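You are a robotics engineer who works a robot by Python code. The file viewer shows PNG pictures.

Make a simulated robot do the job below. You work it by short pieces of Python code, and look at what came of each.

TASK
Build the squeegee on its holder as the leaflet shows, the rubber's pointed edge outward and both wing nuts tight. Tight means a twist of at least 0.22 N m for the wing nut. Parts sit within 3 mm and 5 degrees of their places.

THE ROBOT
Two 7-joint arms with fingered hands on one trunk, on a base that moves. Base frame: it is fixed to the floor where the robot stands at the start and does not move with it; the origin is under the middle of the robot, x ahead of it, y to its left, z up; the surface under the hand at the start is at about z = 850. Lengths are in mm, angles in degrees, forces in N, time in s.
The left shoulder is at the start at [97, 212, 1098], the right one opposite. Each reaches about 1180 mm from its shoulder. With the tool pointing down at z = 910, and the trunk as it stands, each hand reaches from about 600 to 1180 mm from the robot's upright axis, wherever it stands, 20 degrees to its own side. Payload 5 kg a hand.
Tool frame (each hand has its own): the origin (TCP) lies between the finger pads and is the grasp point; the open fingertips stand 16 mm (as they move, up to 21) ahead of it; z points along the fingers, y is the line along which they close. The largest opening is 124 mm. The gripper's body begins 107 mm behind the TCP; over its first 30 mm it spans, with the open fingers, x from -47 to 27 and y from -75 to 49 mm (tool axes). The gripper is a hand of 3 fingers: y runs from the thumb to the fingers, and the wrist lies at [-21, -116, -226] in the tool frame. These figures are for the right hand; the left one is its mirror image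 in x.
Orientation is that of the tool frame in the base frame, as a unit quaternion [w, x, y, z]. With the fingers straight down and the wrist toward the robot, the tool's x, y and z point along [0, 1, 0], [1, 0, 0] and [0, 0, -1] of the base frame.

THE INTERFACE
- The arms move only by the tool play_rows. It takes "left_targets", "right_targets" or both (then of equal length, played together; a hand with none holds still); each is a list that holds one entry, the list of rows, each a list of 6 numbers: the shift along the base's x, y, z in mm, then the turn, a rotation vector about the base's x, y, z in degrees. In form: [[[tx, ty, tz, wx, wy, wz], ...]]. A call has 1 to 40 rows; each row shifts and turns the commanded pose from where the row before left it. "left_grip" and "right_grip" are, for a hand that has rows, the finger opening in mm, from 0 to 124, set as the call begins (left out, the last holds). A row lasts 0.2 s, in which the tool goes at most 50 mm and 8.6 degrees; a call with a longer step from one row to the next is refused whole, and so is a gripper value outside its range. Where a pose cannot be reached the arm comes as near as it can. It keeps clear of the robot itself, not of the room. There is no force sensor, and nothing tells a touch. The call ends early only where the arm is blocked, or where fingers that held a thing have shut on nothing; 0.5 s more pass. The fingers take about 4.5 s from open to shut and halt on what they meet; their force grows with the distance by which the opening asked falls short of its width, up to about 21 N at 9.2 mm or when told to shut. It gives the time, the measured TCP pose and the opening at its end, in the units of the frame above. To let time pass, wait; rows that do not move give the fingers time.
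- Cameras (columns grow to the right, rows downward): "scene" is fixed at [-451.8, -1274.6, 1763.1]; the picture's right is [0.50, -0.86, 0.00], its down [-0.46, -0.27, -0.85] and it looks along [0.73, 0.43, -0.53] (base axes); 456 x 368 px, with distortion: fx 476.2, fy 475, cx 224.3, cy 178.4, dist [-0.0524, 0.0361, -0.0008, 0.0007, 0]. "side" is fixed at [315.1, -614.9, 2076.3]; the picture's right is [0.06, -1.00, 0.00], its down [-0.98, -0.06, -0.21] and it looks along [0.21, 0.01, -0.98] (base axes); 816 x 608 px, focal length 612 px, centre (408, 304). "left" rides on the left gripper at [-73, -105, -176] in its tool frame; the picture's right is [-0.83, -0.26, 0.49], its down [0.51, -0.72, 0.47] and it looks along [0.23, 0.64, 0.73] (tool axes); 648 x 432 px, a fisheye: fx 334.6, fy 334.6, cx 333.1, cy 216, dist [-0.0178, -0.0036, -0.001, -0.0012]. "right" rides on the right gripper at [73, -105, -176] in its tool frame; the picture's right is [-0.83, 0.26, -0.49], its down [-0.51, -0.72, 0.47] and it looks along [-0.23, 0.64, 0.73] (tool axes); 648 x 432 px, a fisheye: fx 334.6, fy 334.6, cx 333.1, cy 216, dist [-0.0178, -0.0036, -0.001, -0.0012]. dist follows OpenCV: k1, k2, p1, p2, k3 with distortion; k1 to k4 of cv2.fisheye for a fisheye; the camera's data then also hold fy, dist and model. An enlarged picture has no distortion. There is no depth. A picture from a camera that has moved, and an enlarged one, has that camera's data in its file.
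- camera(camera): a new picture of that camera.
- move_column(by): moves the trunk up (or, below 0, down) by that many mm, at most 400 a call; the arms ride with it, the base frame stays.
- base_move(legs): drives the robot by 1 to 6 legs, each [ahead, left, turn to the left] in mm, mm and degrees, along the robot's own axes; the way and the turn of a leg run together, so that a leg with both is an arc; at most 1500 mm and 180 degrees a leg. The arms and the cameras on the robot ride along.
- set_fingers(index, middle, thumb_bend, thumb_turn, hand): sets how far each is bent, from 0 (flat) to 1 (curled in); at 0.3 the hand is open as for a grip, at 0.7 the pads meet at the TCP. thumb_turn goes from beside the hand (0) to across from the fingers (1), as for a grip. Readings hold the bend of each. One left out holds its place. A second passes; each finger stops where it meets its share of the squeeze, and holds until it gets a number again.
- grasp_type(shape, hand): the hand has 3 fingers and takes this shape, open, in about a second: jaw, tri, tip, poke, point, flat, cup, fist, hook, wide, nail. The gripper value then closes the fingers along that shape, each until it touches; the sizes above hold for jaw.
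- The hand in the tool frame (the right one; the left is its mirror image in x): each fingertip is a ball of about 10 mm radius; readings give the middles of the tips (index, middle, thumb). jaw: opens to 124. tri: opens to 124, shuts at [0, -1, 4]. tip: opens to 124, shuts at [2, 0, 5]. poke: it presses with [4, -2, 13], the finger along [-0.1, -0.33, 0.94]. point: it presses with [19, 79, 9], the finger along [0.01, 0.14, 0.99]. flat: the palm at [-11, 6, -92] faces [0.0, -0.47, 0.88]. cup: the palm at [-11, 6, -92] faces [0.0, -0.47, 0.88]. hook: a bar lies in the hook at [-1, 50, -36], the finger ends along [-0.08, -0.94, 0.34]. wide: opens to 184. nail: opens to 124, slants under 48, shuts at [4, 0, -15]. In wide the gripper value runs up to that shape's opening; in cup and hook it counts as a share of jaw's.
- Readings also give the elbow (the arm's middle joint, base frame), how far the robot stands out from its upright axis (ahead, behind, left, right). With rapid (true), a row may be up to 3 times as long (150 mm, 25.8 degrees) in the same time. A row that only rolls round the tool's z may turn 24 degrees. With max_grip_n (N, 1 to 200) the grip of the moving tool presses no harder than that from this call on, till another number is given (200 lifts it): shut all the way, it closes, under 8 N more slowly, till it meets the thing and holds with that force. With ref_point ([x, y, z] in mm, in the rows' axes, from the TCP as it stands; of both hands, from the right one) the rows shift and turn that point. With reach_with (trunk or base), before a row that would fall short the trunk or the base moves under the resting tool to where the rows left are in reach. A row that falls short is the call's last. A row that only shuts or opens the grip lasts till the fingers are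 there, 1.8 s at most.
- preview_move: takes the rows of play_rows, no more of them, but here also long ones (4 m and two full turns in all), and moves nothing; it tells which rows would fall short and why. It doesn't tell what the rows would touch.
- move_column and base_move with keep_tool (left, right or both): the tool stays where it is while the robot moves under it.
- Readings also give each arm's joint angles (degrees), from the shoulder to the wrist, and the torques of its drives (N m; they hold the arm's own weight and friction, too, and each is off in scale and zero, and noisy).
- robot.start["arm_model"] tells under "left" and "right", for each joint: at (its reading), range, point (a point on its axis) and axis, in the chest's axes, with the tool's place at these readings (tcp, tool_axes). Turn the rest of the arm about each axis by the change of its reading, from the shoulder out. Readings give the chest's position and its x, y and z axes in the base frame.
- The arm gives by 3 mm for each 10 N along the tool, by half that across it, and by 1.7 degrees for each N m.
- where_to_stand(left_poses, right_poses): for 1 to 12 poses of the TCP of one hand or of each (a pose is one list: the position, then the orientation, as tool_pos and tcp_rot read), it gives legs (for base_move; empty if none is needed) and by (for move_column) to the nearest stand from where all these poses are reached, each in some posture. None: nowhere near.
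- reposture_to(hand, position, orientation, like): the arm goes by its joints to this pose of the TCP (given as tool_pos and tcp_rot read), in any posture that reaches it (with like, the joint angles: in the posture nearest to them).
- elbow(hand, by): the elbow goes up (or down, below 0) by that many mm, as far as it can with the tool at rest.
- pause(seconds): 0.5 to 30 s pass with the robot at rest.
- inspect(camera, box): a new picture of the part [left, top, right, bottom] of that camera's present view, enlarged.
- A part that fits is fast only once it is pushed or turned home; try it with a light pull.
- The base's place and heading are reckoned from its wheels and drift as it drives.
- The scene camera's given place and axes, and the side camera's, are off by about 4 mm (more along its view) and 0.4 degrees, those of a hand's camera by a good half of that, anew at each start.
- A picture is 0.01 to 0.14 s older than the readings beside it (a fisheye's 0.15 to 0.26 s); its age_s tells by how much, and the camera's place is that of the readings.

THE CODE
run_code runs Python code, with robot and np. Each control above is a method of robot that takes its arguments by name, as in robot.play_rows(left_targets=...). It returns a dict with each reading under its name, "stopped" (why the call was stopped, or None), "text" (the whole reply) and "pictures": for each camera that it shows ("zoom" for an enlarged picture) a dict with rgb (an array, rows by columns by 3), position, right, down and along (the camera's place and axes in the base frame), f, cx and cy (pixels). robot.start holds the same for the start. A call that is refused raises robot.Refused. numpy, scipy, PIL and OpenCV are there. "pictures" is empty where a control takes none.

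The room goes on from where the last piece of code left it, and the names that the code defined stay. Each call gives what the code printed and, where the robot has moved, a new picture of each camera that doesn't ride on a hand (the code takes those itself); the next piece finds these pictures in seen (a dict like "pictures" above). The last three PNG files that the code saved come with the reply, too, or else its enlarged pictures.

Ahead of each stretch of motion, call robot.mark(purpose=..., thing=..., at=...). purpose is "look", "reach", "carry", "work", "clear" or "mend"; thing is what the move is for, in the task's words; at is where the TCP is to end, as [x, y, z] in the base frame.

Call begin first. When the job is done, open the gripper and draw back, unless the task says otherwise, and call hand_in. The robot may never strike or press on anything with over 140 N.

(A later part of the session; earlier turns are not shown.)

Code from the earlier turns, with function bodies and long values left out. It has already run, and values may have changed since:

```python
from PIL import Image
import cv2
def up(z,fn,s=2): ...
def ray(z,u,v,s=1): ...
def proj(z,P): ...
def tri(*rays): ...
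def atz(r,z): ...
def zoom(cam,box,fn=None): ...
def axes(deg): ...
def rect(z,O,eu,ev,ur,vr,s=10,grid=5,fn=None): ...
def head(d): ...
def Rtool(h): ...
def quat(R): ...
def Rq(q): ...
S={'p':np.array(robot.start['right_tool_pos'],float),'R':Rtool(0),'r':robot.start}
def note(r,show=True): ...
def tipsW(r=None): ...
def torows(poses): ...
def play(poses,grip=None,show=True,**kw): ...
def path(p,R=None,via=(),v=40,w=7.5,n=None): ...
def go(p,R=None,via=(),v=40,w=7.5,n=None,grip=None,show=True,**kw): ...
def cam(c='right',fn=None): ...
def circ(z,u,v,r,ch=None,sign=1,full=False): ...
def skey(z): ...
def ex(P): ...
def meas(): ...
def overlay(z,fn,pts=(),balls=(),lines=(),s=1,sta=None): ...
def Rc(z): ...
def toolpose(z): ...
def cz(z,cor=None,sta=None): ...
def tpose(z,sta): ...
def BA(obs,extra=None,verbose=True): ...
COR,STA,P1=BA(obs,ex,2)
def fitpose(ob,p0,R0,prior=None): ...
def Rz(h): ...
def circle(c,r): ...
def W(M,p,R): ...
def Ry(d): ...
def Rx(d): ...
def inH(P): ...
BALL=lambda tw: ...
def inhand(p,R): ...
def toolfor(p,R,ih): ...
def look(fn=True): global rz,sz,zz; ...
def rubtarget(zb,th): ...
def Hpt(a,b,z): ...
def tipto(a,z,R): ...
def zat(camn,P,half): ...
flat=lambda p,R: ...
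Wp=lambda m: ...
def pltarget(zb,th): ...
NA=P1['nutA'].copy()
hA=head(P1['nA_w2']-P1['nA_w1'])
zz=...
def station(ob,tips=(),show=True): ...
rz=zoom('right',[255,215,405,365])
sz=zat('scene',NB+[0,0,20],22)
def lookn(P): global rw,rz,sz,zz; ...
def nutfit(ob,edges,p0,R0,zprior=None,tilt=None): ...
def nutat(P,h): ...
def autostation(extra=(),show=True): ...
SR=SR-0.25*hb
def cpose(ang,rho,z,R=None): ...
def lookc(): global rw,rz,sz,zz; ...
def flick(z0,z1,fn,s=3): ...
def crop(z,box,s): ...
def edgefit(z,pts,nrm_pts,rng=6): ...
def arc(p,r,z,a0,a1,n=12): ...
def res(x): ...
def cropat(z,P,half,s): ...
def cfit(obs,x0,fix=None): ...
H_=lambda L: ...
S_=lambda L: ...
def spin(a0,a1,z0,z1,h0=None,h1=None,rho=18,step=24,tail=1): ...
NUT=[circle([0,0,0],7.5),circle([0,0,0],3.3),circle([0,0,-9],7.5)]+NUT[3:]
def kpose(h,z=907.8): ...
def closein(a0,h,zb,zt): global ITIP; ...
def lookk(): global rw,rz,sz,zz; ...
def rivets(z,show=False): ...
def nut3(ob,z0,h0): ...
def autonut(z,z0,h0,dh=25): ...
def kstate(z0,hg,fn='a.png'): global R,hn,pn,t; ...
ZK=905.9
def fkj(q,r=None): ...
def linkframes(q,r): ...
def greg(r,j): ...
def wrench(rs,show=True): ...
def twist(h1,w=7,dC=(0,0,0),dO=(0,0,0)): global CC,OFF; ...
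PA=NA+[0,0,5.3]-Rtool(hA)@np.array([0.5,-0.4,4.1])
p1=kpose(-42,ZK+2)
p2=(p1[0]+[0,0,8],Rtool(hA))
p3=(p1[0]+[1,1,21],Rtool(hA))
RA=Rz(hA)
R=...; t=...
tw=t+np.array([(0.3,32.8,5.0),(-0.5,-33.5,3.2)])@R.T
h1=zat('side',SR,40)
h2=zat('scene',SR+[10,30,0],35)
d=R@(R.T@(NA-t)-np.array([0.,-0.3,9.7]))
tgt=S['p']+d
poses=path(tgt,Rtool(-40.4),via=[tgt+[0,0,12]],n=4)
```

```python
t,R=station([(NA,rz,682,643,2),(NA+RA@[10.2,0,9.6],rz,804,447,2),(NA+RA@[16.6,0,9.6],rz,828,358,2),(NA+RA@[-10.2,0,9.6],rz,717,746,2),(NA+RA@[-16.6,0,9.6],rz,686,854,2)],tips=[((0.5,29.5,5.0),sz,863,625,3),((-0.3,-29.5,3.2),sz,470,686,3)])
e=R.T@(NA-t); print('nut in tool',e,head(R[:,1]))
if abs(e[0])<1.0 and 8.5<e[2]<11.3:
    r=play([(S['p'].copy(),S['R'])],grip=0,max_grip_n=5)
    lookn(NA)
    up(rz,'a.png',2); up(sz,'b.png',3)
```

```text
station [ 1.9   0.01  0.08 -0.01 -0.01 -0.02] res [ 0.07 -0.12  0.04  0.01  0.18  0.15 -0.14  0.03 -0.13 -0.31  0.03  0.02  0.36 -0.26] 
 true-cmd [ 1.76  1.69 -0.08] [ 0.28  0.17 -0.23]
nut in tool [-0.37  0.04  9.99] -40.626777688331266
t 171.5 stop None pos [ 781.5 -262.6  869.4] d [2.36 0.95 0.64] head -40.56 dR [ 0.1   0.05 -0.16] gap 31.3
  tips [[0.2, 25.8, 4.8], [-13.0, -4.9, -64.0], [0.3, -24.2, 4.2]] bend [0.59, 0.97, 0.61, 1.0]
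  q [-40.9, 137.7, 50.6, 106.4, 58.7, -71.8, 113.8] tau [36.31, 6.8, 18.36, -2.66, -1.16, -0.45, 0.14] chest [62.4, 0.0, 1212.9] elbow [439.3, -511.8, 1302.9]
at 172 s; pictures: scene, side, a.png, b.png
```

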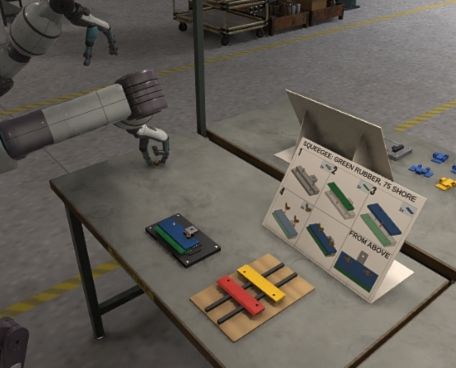

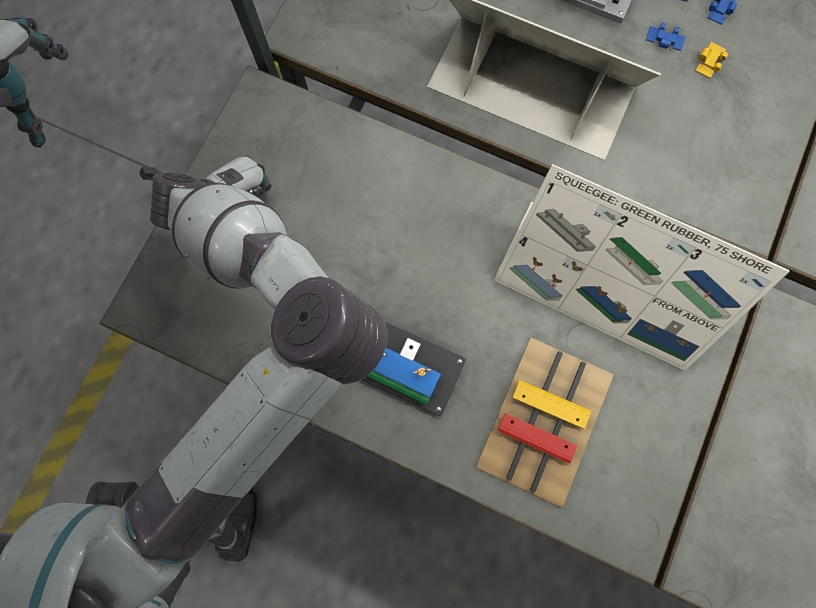

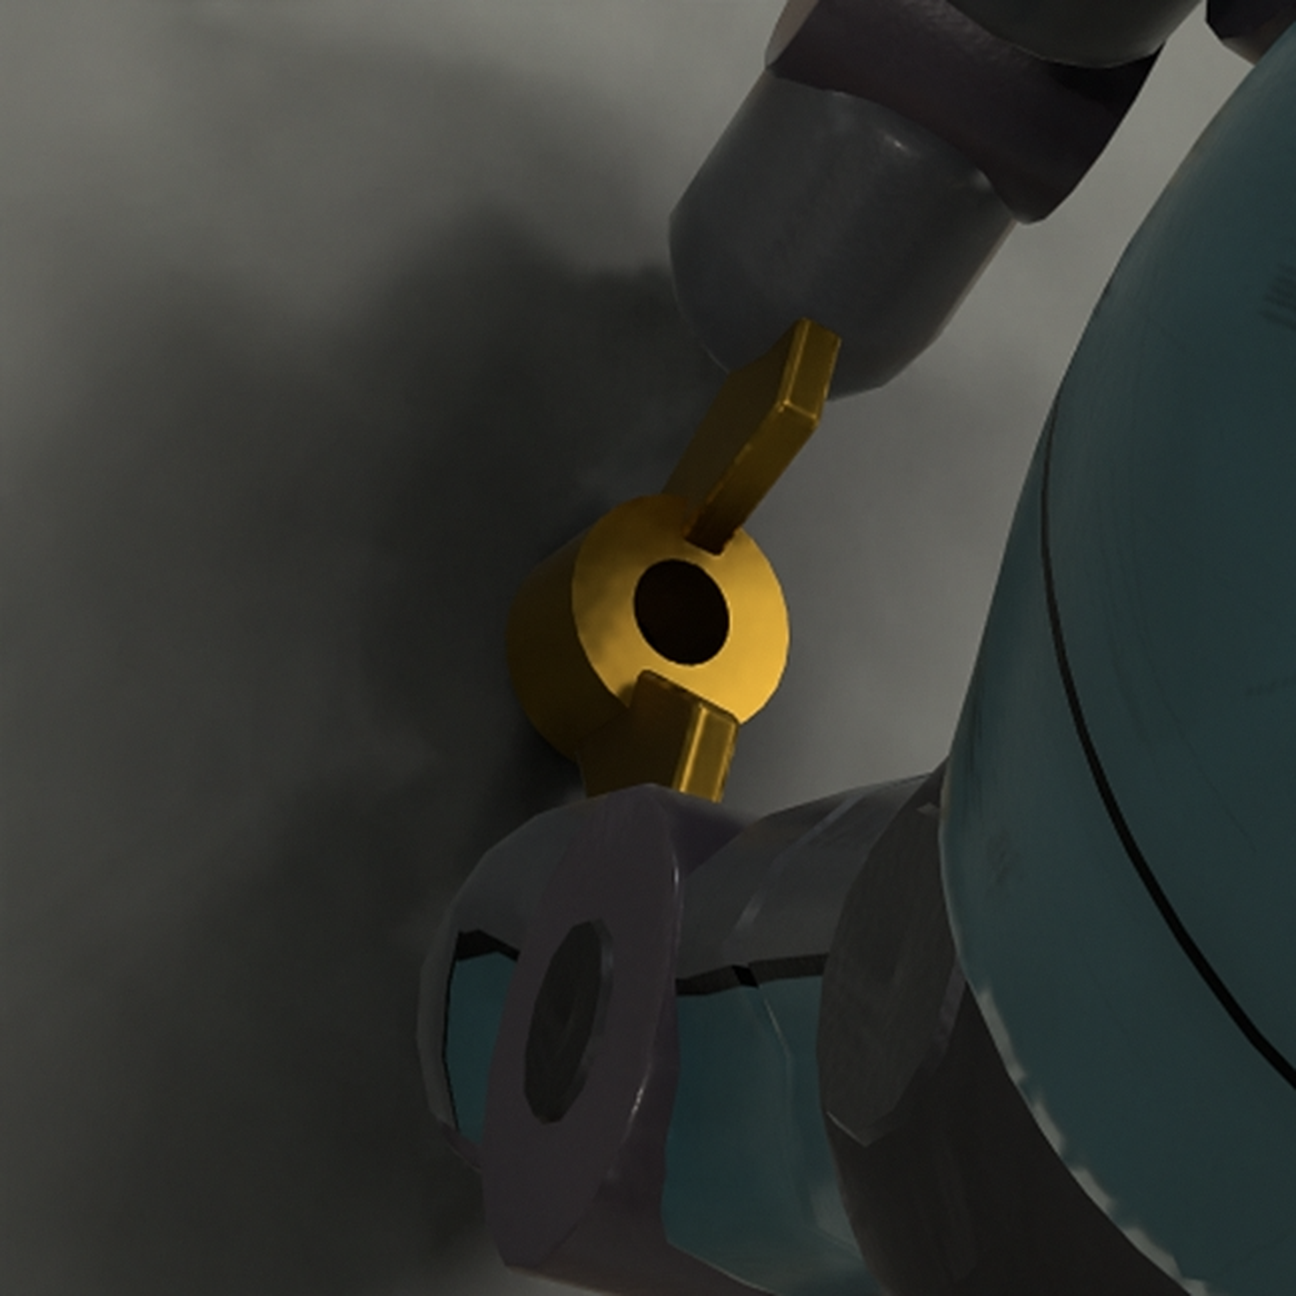

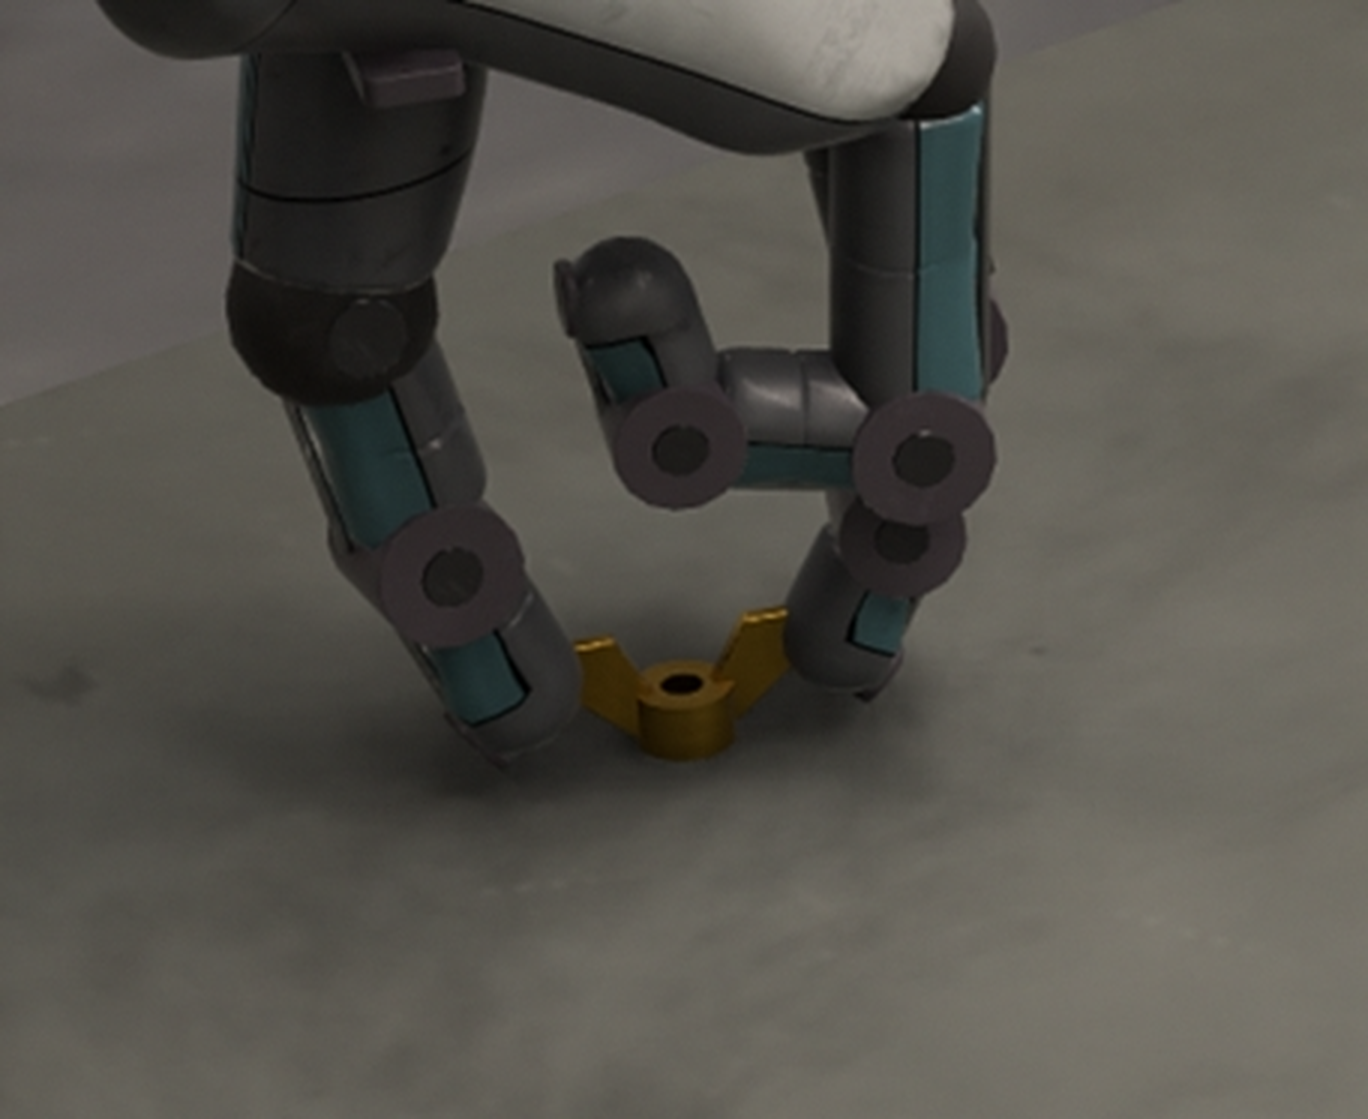

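```python
u=circ(h1,100,161,8,None,-1); o,d=ray(cz(h1),u[0],u[1],1); SL2=o+d*(896.0-o[2])/d[2]
u2=circ(h1,385,295,7.5,2,-1); o,d=ray(cz(h1),u2[0],u2[1],1); SR2=o+d*(896.0-o[2])/d[2]; print(u,SL2,u2,SR2)
NT=np.array([0.1,1.5,10.0]); H0=5
tgt=SL2+[0,0,4.5+9]-Rtool(H0)@NT-np.array([-0.2,1.2,0.6])
robot.mark(purpose='carry',thing='second wing nut',at=[float(x) for x in tgt-[0,0,8]])
p0=S['p'].copy();R0=S['R']
first=[(p0+[0,0,3],R0),(p0+[0,0,10],R0)]
S['p']=first[-1][0]
poses=first+path(tgt,Rtool(H0),via=[S['p']+[0,0,100],tgt+[0,0,70]],v=36); S['p']=p0
poses+=[poses[-1]]
r=play(poses)
AX=SL2.copy(); OFF=np.array([-0.2,1.2,0.6]); lookk()
up(rz,'a.png',2); up(sz,'b.png',3); up(rw,'c.png',2)
```

```text
(100.33781433105469, 162.12594604492188) [ 466.25 -566.46  896.  ] (385.0246887207031, 295.3254089355469) [ 436.94 -640.72  896.  ]
t 175.7 stop None pos [ 464.5 -567.8  918.8] d [-0.47  0.09 -0.1 ] head 4.78 dR [-0.08  0.08 -0.22] gap 31.3
  tips [[0.2, 25.8, 4.8], [-12.8, -4.1, -69.3], [0.3, -24.2, 4.2]] bend [0.59, 1.0, 0.61, 1.0]
  q [-19.8, 58.8, 57.3, 126.8, 72.7, -67.5, 5.1] tau [3.11, 21.72, 18.25, 3.56, 0.03, 1.19, 0.28] chest [61.7, 0.0, 1213.1] elbow [-76.2, -637.5, 1043.9]
at 176 s; pictures: scene, side, a.png, b.png, c.png
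```

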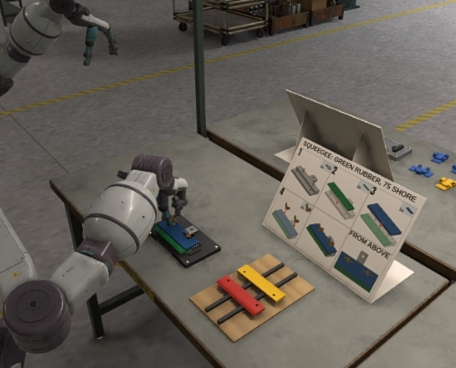

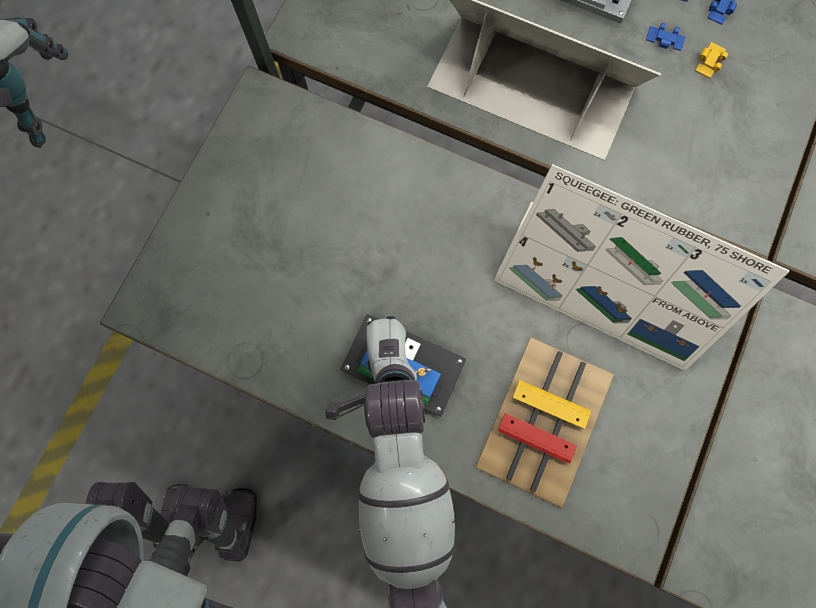

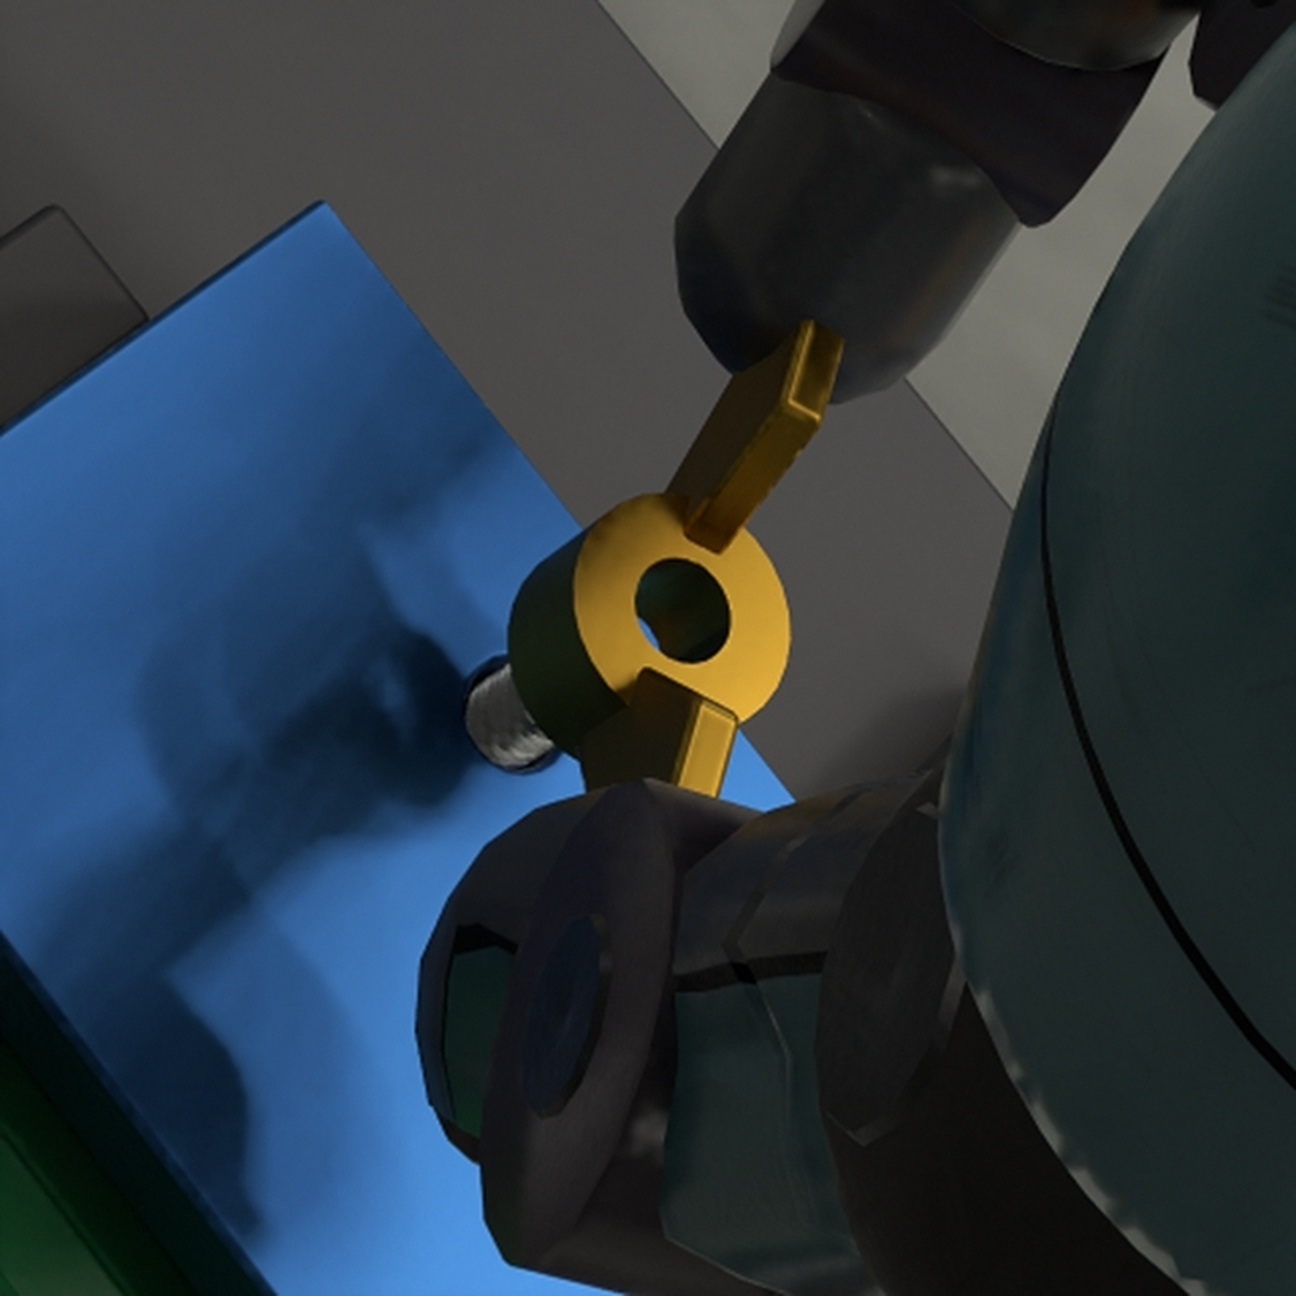

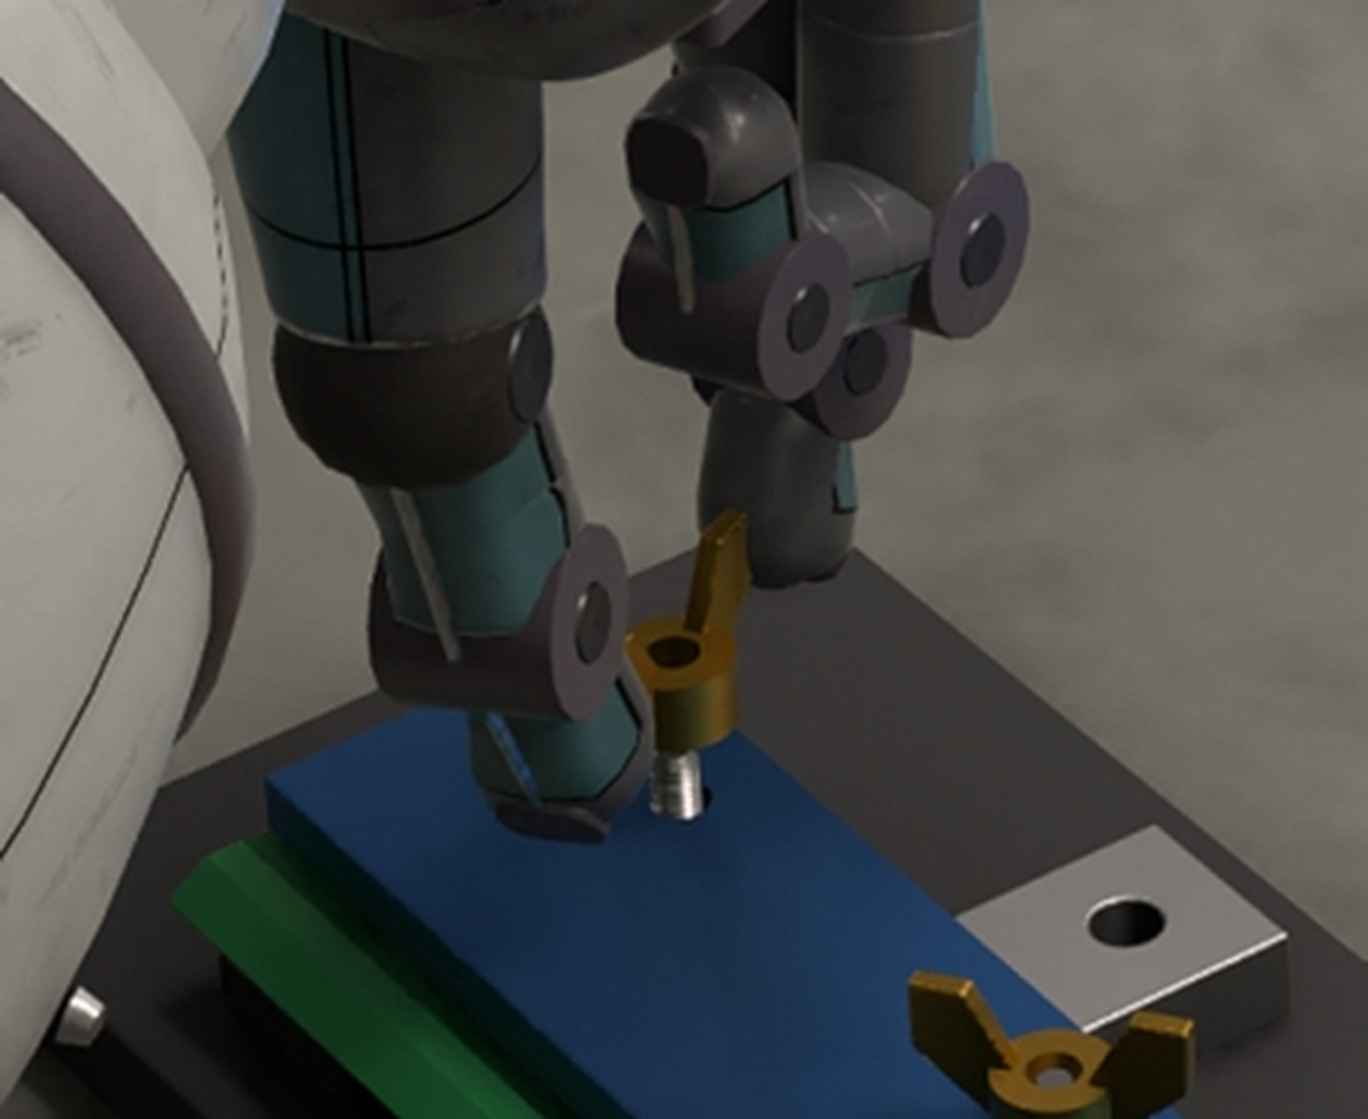

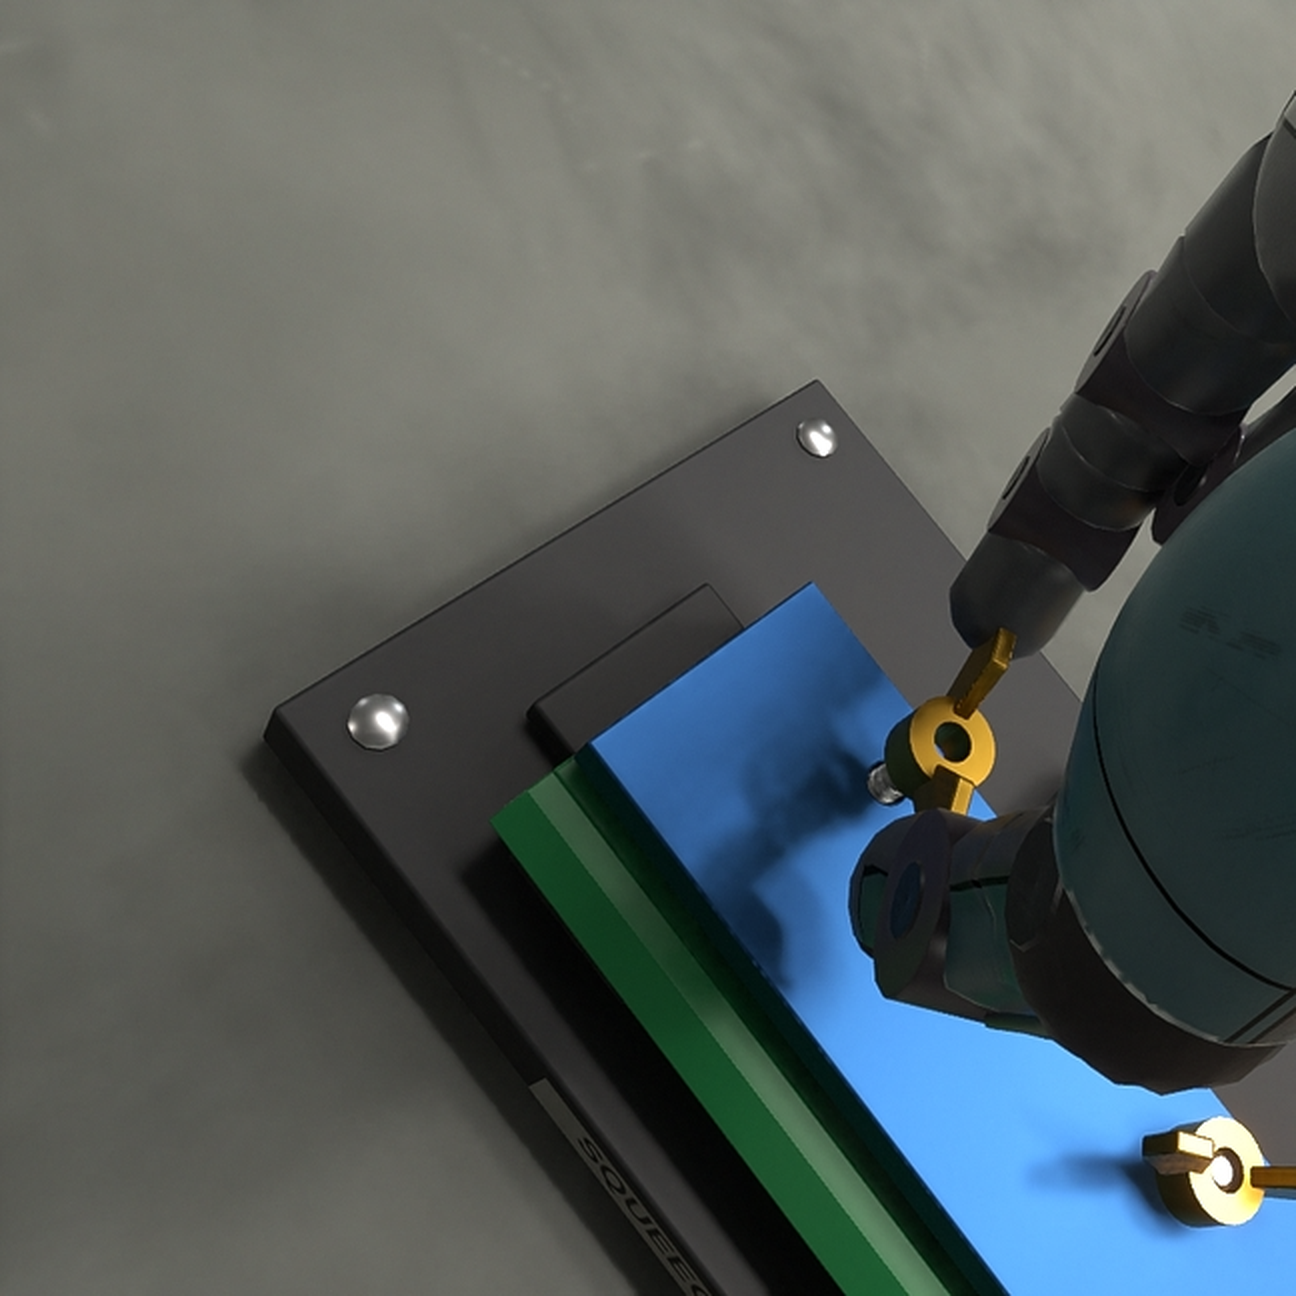

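```python
t,R=station(rivets(rw,True)+[(SR2,rw,1222,1170,2)])
ob=[((0,0,0),rz,683,610,2),((10.2,0,9.6),rz,803,412,2),((16.6,0,9.6),rz,826,327,2),((-10.2,0,9.6),rz,720,709,2),((4.7,0,0),rz,704,547,2),((0,0,0),sz,673,651,3),((16.6,0,9.6),sz,737,511,3)]
pn,Rn=nutfit(ob,[(0,7.5,rz,574,590,2),(0,7.5,rz,791,635,2),(-9,7.5,rz,508,640,2),(0,7.5,sz,736,650,3),(-9,7.5,sz,680,751,3)],SL2+[0,0,13.5],Rz(5),tilt=1)
print('offset of bottom from stud top',pn+Rn@[0,0,-9]-SL2,'in tool',R.T@(pn-t))
stud=[circle(SL2,2.05),circle(SL2-[0,0,7.8],3.0)]
overlay(rz,'a.png',lines=W(NUT,pn,Rn)+stud,s=2,sta=STA)
overlay(sz,'b.png',lines=W(NUT,pn,Rn)+stud+W(NUT,SR2+[0,0,1.3],Rz(-77)),s=3,sta=STA)
```

```text
rivFL (np.float64(14.655962768326802), np.float64(-4.25), np.float64(-0.25)) [378.89 719.51]
rivBL (np.float64(17.79239146303914), np.float64(0.0), np.float64(0.75)) [824.06 436.72]
station [0.3  0.99 1.31 0.01 0.02 0.11] res [ 0.39  0.05 -0.61 -0.32  0.21  0.2 ] 
 true-cmd [0.49 0.49 0.39] [-0.13  0.17 -0.11]
res [ 0.08 -0.01 -0.03  0.07  0.03  0.02 -0.02  0.06 -0.02 -0.2  -0.08  0.08 -0.03  0.07  0.04 -0.    0.    0.05 -0.01  0.14  0.08]
nut [ 466.88 -566.8   910.11] head 5.6 tilt [0.94 0.53]
offset of bottom from stud top [ 0.48 -0.43  5.11] in tool [0.49 1.5  9.17]
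at 176 s; pictures: a.png, b.png
```

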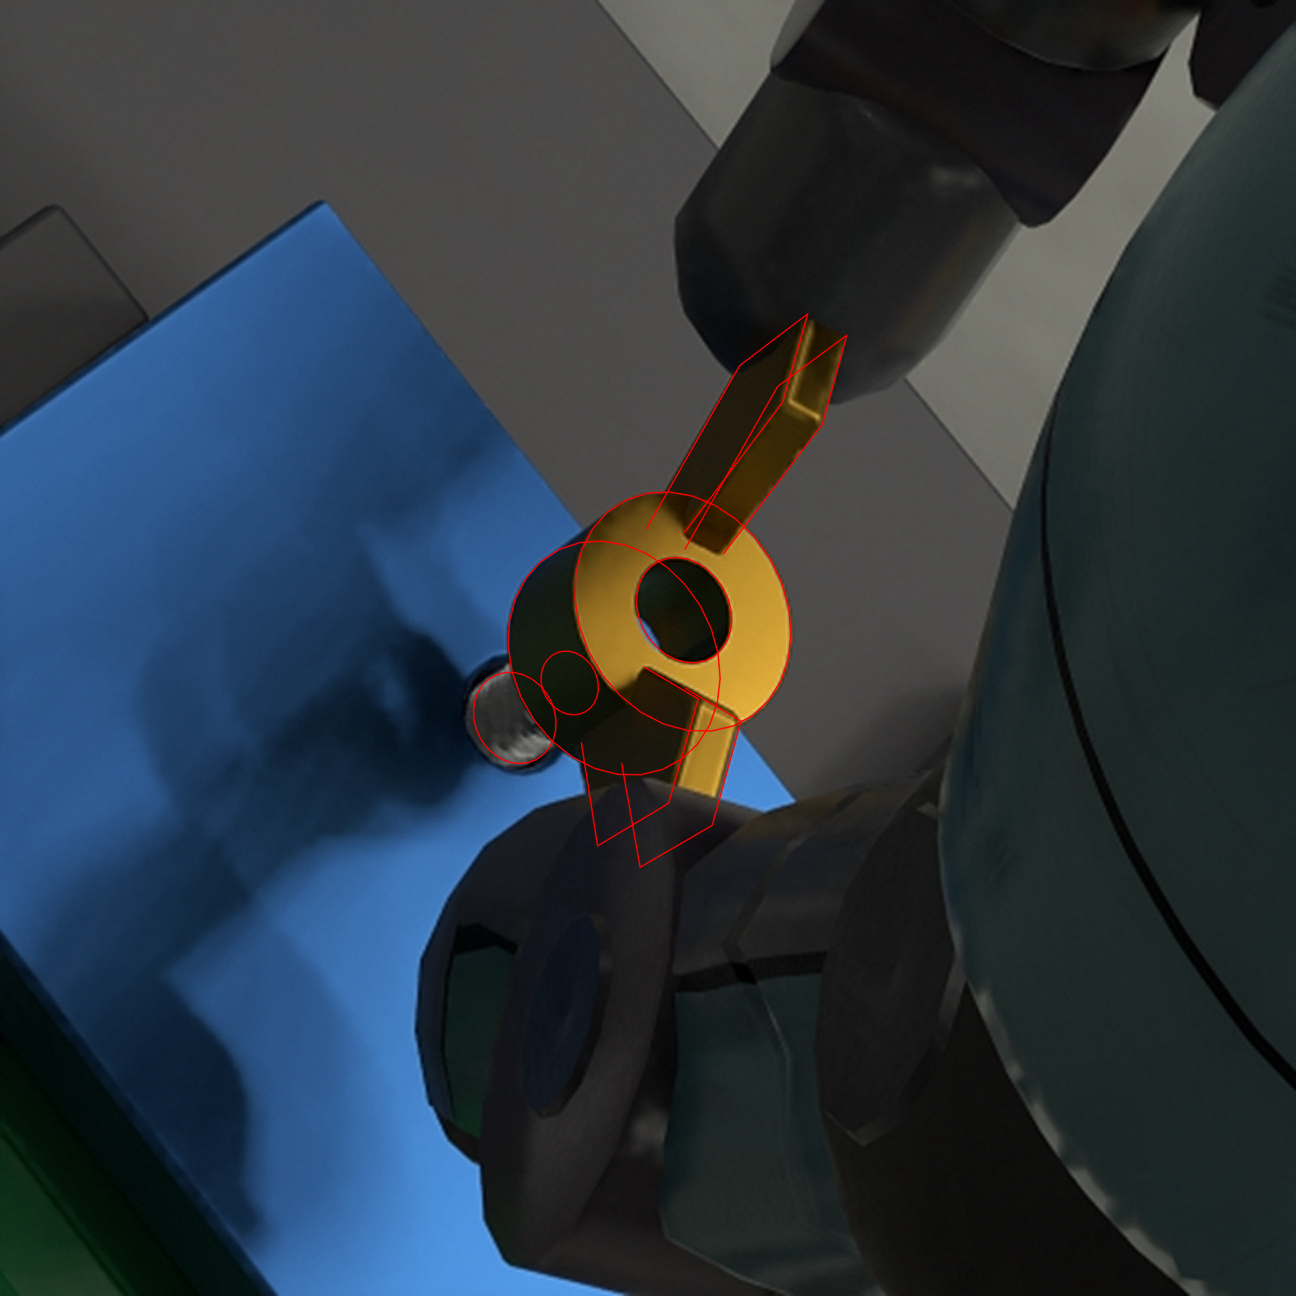

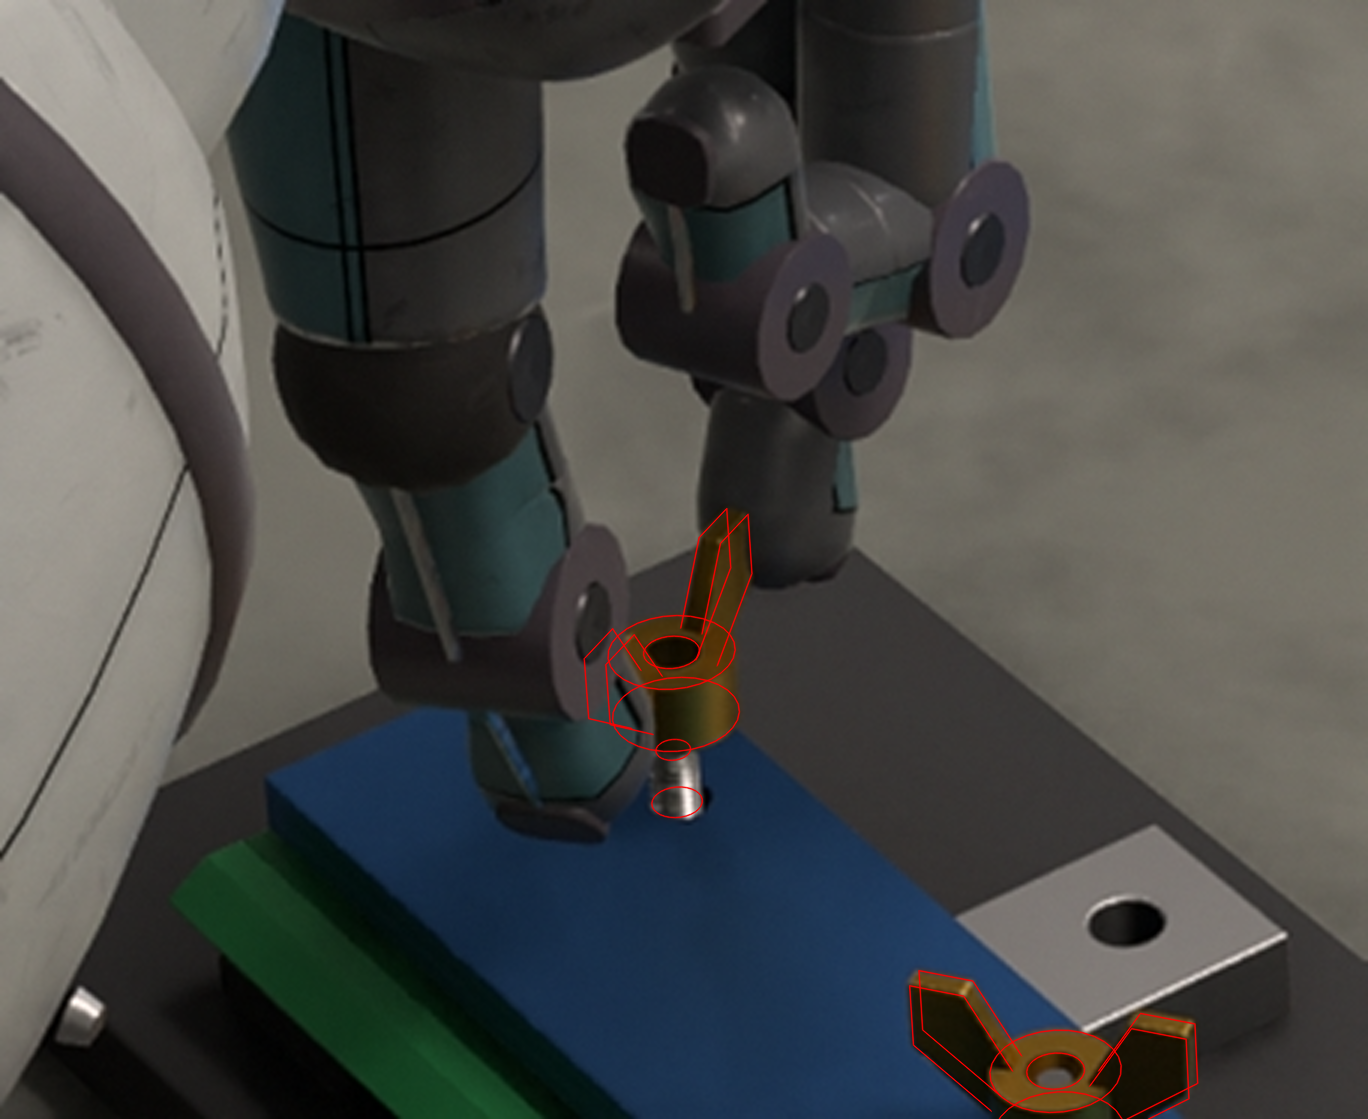

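```python
p0=S['p'].copy();R0=S['R'];c=np.array([-0.5,0.45,0])
poses=[(p0+c*f+[0,0,-dz],R0) for f,dz in [(.7,1.8),(1,4.2),(1,6.3),(1,8.0),(1,9.2),(1,9.2)]]
robot.mark(purpose='carry',thing='second wing nut',at=[float(x) for x in poses[-1][0]])
rzp=rz
r=play(poses); wrench([r])
OFF=np.array([0.4,0.6,0.4]); lookk()
up(rz,'a.png',2); up(sz,'b.png',3); flick(rzp,rz,'c.png',2)
```

```text
t 176.9 stop None pos [ 464.4 -567.5  912. ] d [-0.07 -0.06  2.3 ] head 4.78 dR [-0.08  0.08 -0.22] gap 31.3
  tips [[0.2, 25.8, 4.8], [-12.8, -4.1, -69.3], [0.3, -24.2, 4.2]] bend [0.59, 1.0, 0.61, 1.0]
  q [-19.9, 58.4, 56.3, 126.8, 71.9, -66.6, 5.0] tau [1.48, 22.1, 17.68, 3.13, 0.25, 0.85, 0.28] chest [61.5, 0.0, 1213.1] elbow [-79.0, -637.7, 1042.2]
res [-0.49  0.69 -0.47 -0.26  0.24 -0.47  0.02] sd [0. 0. 0. 0. 0. 0. 0.] 
F world [-2.1  0.5  0.1] tool [ 0.6 -2.1 -0.1] cw torque 0.030 +- 0.089
at 177 s; pictures: scene, side, a.png, b.png, c.png
```

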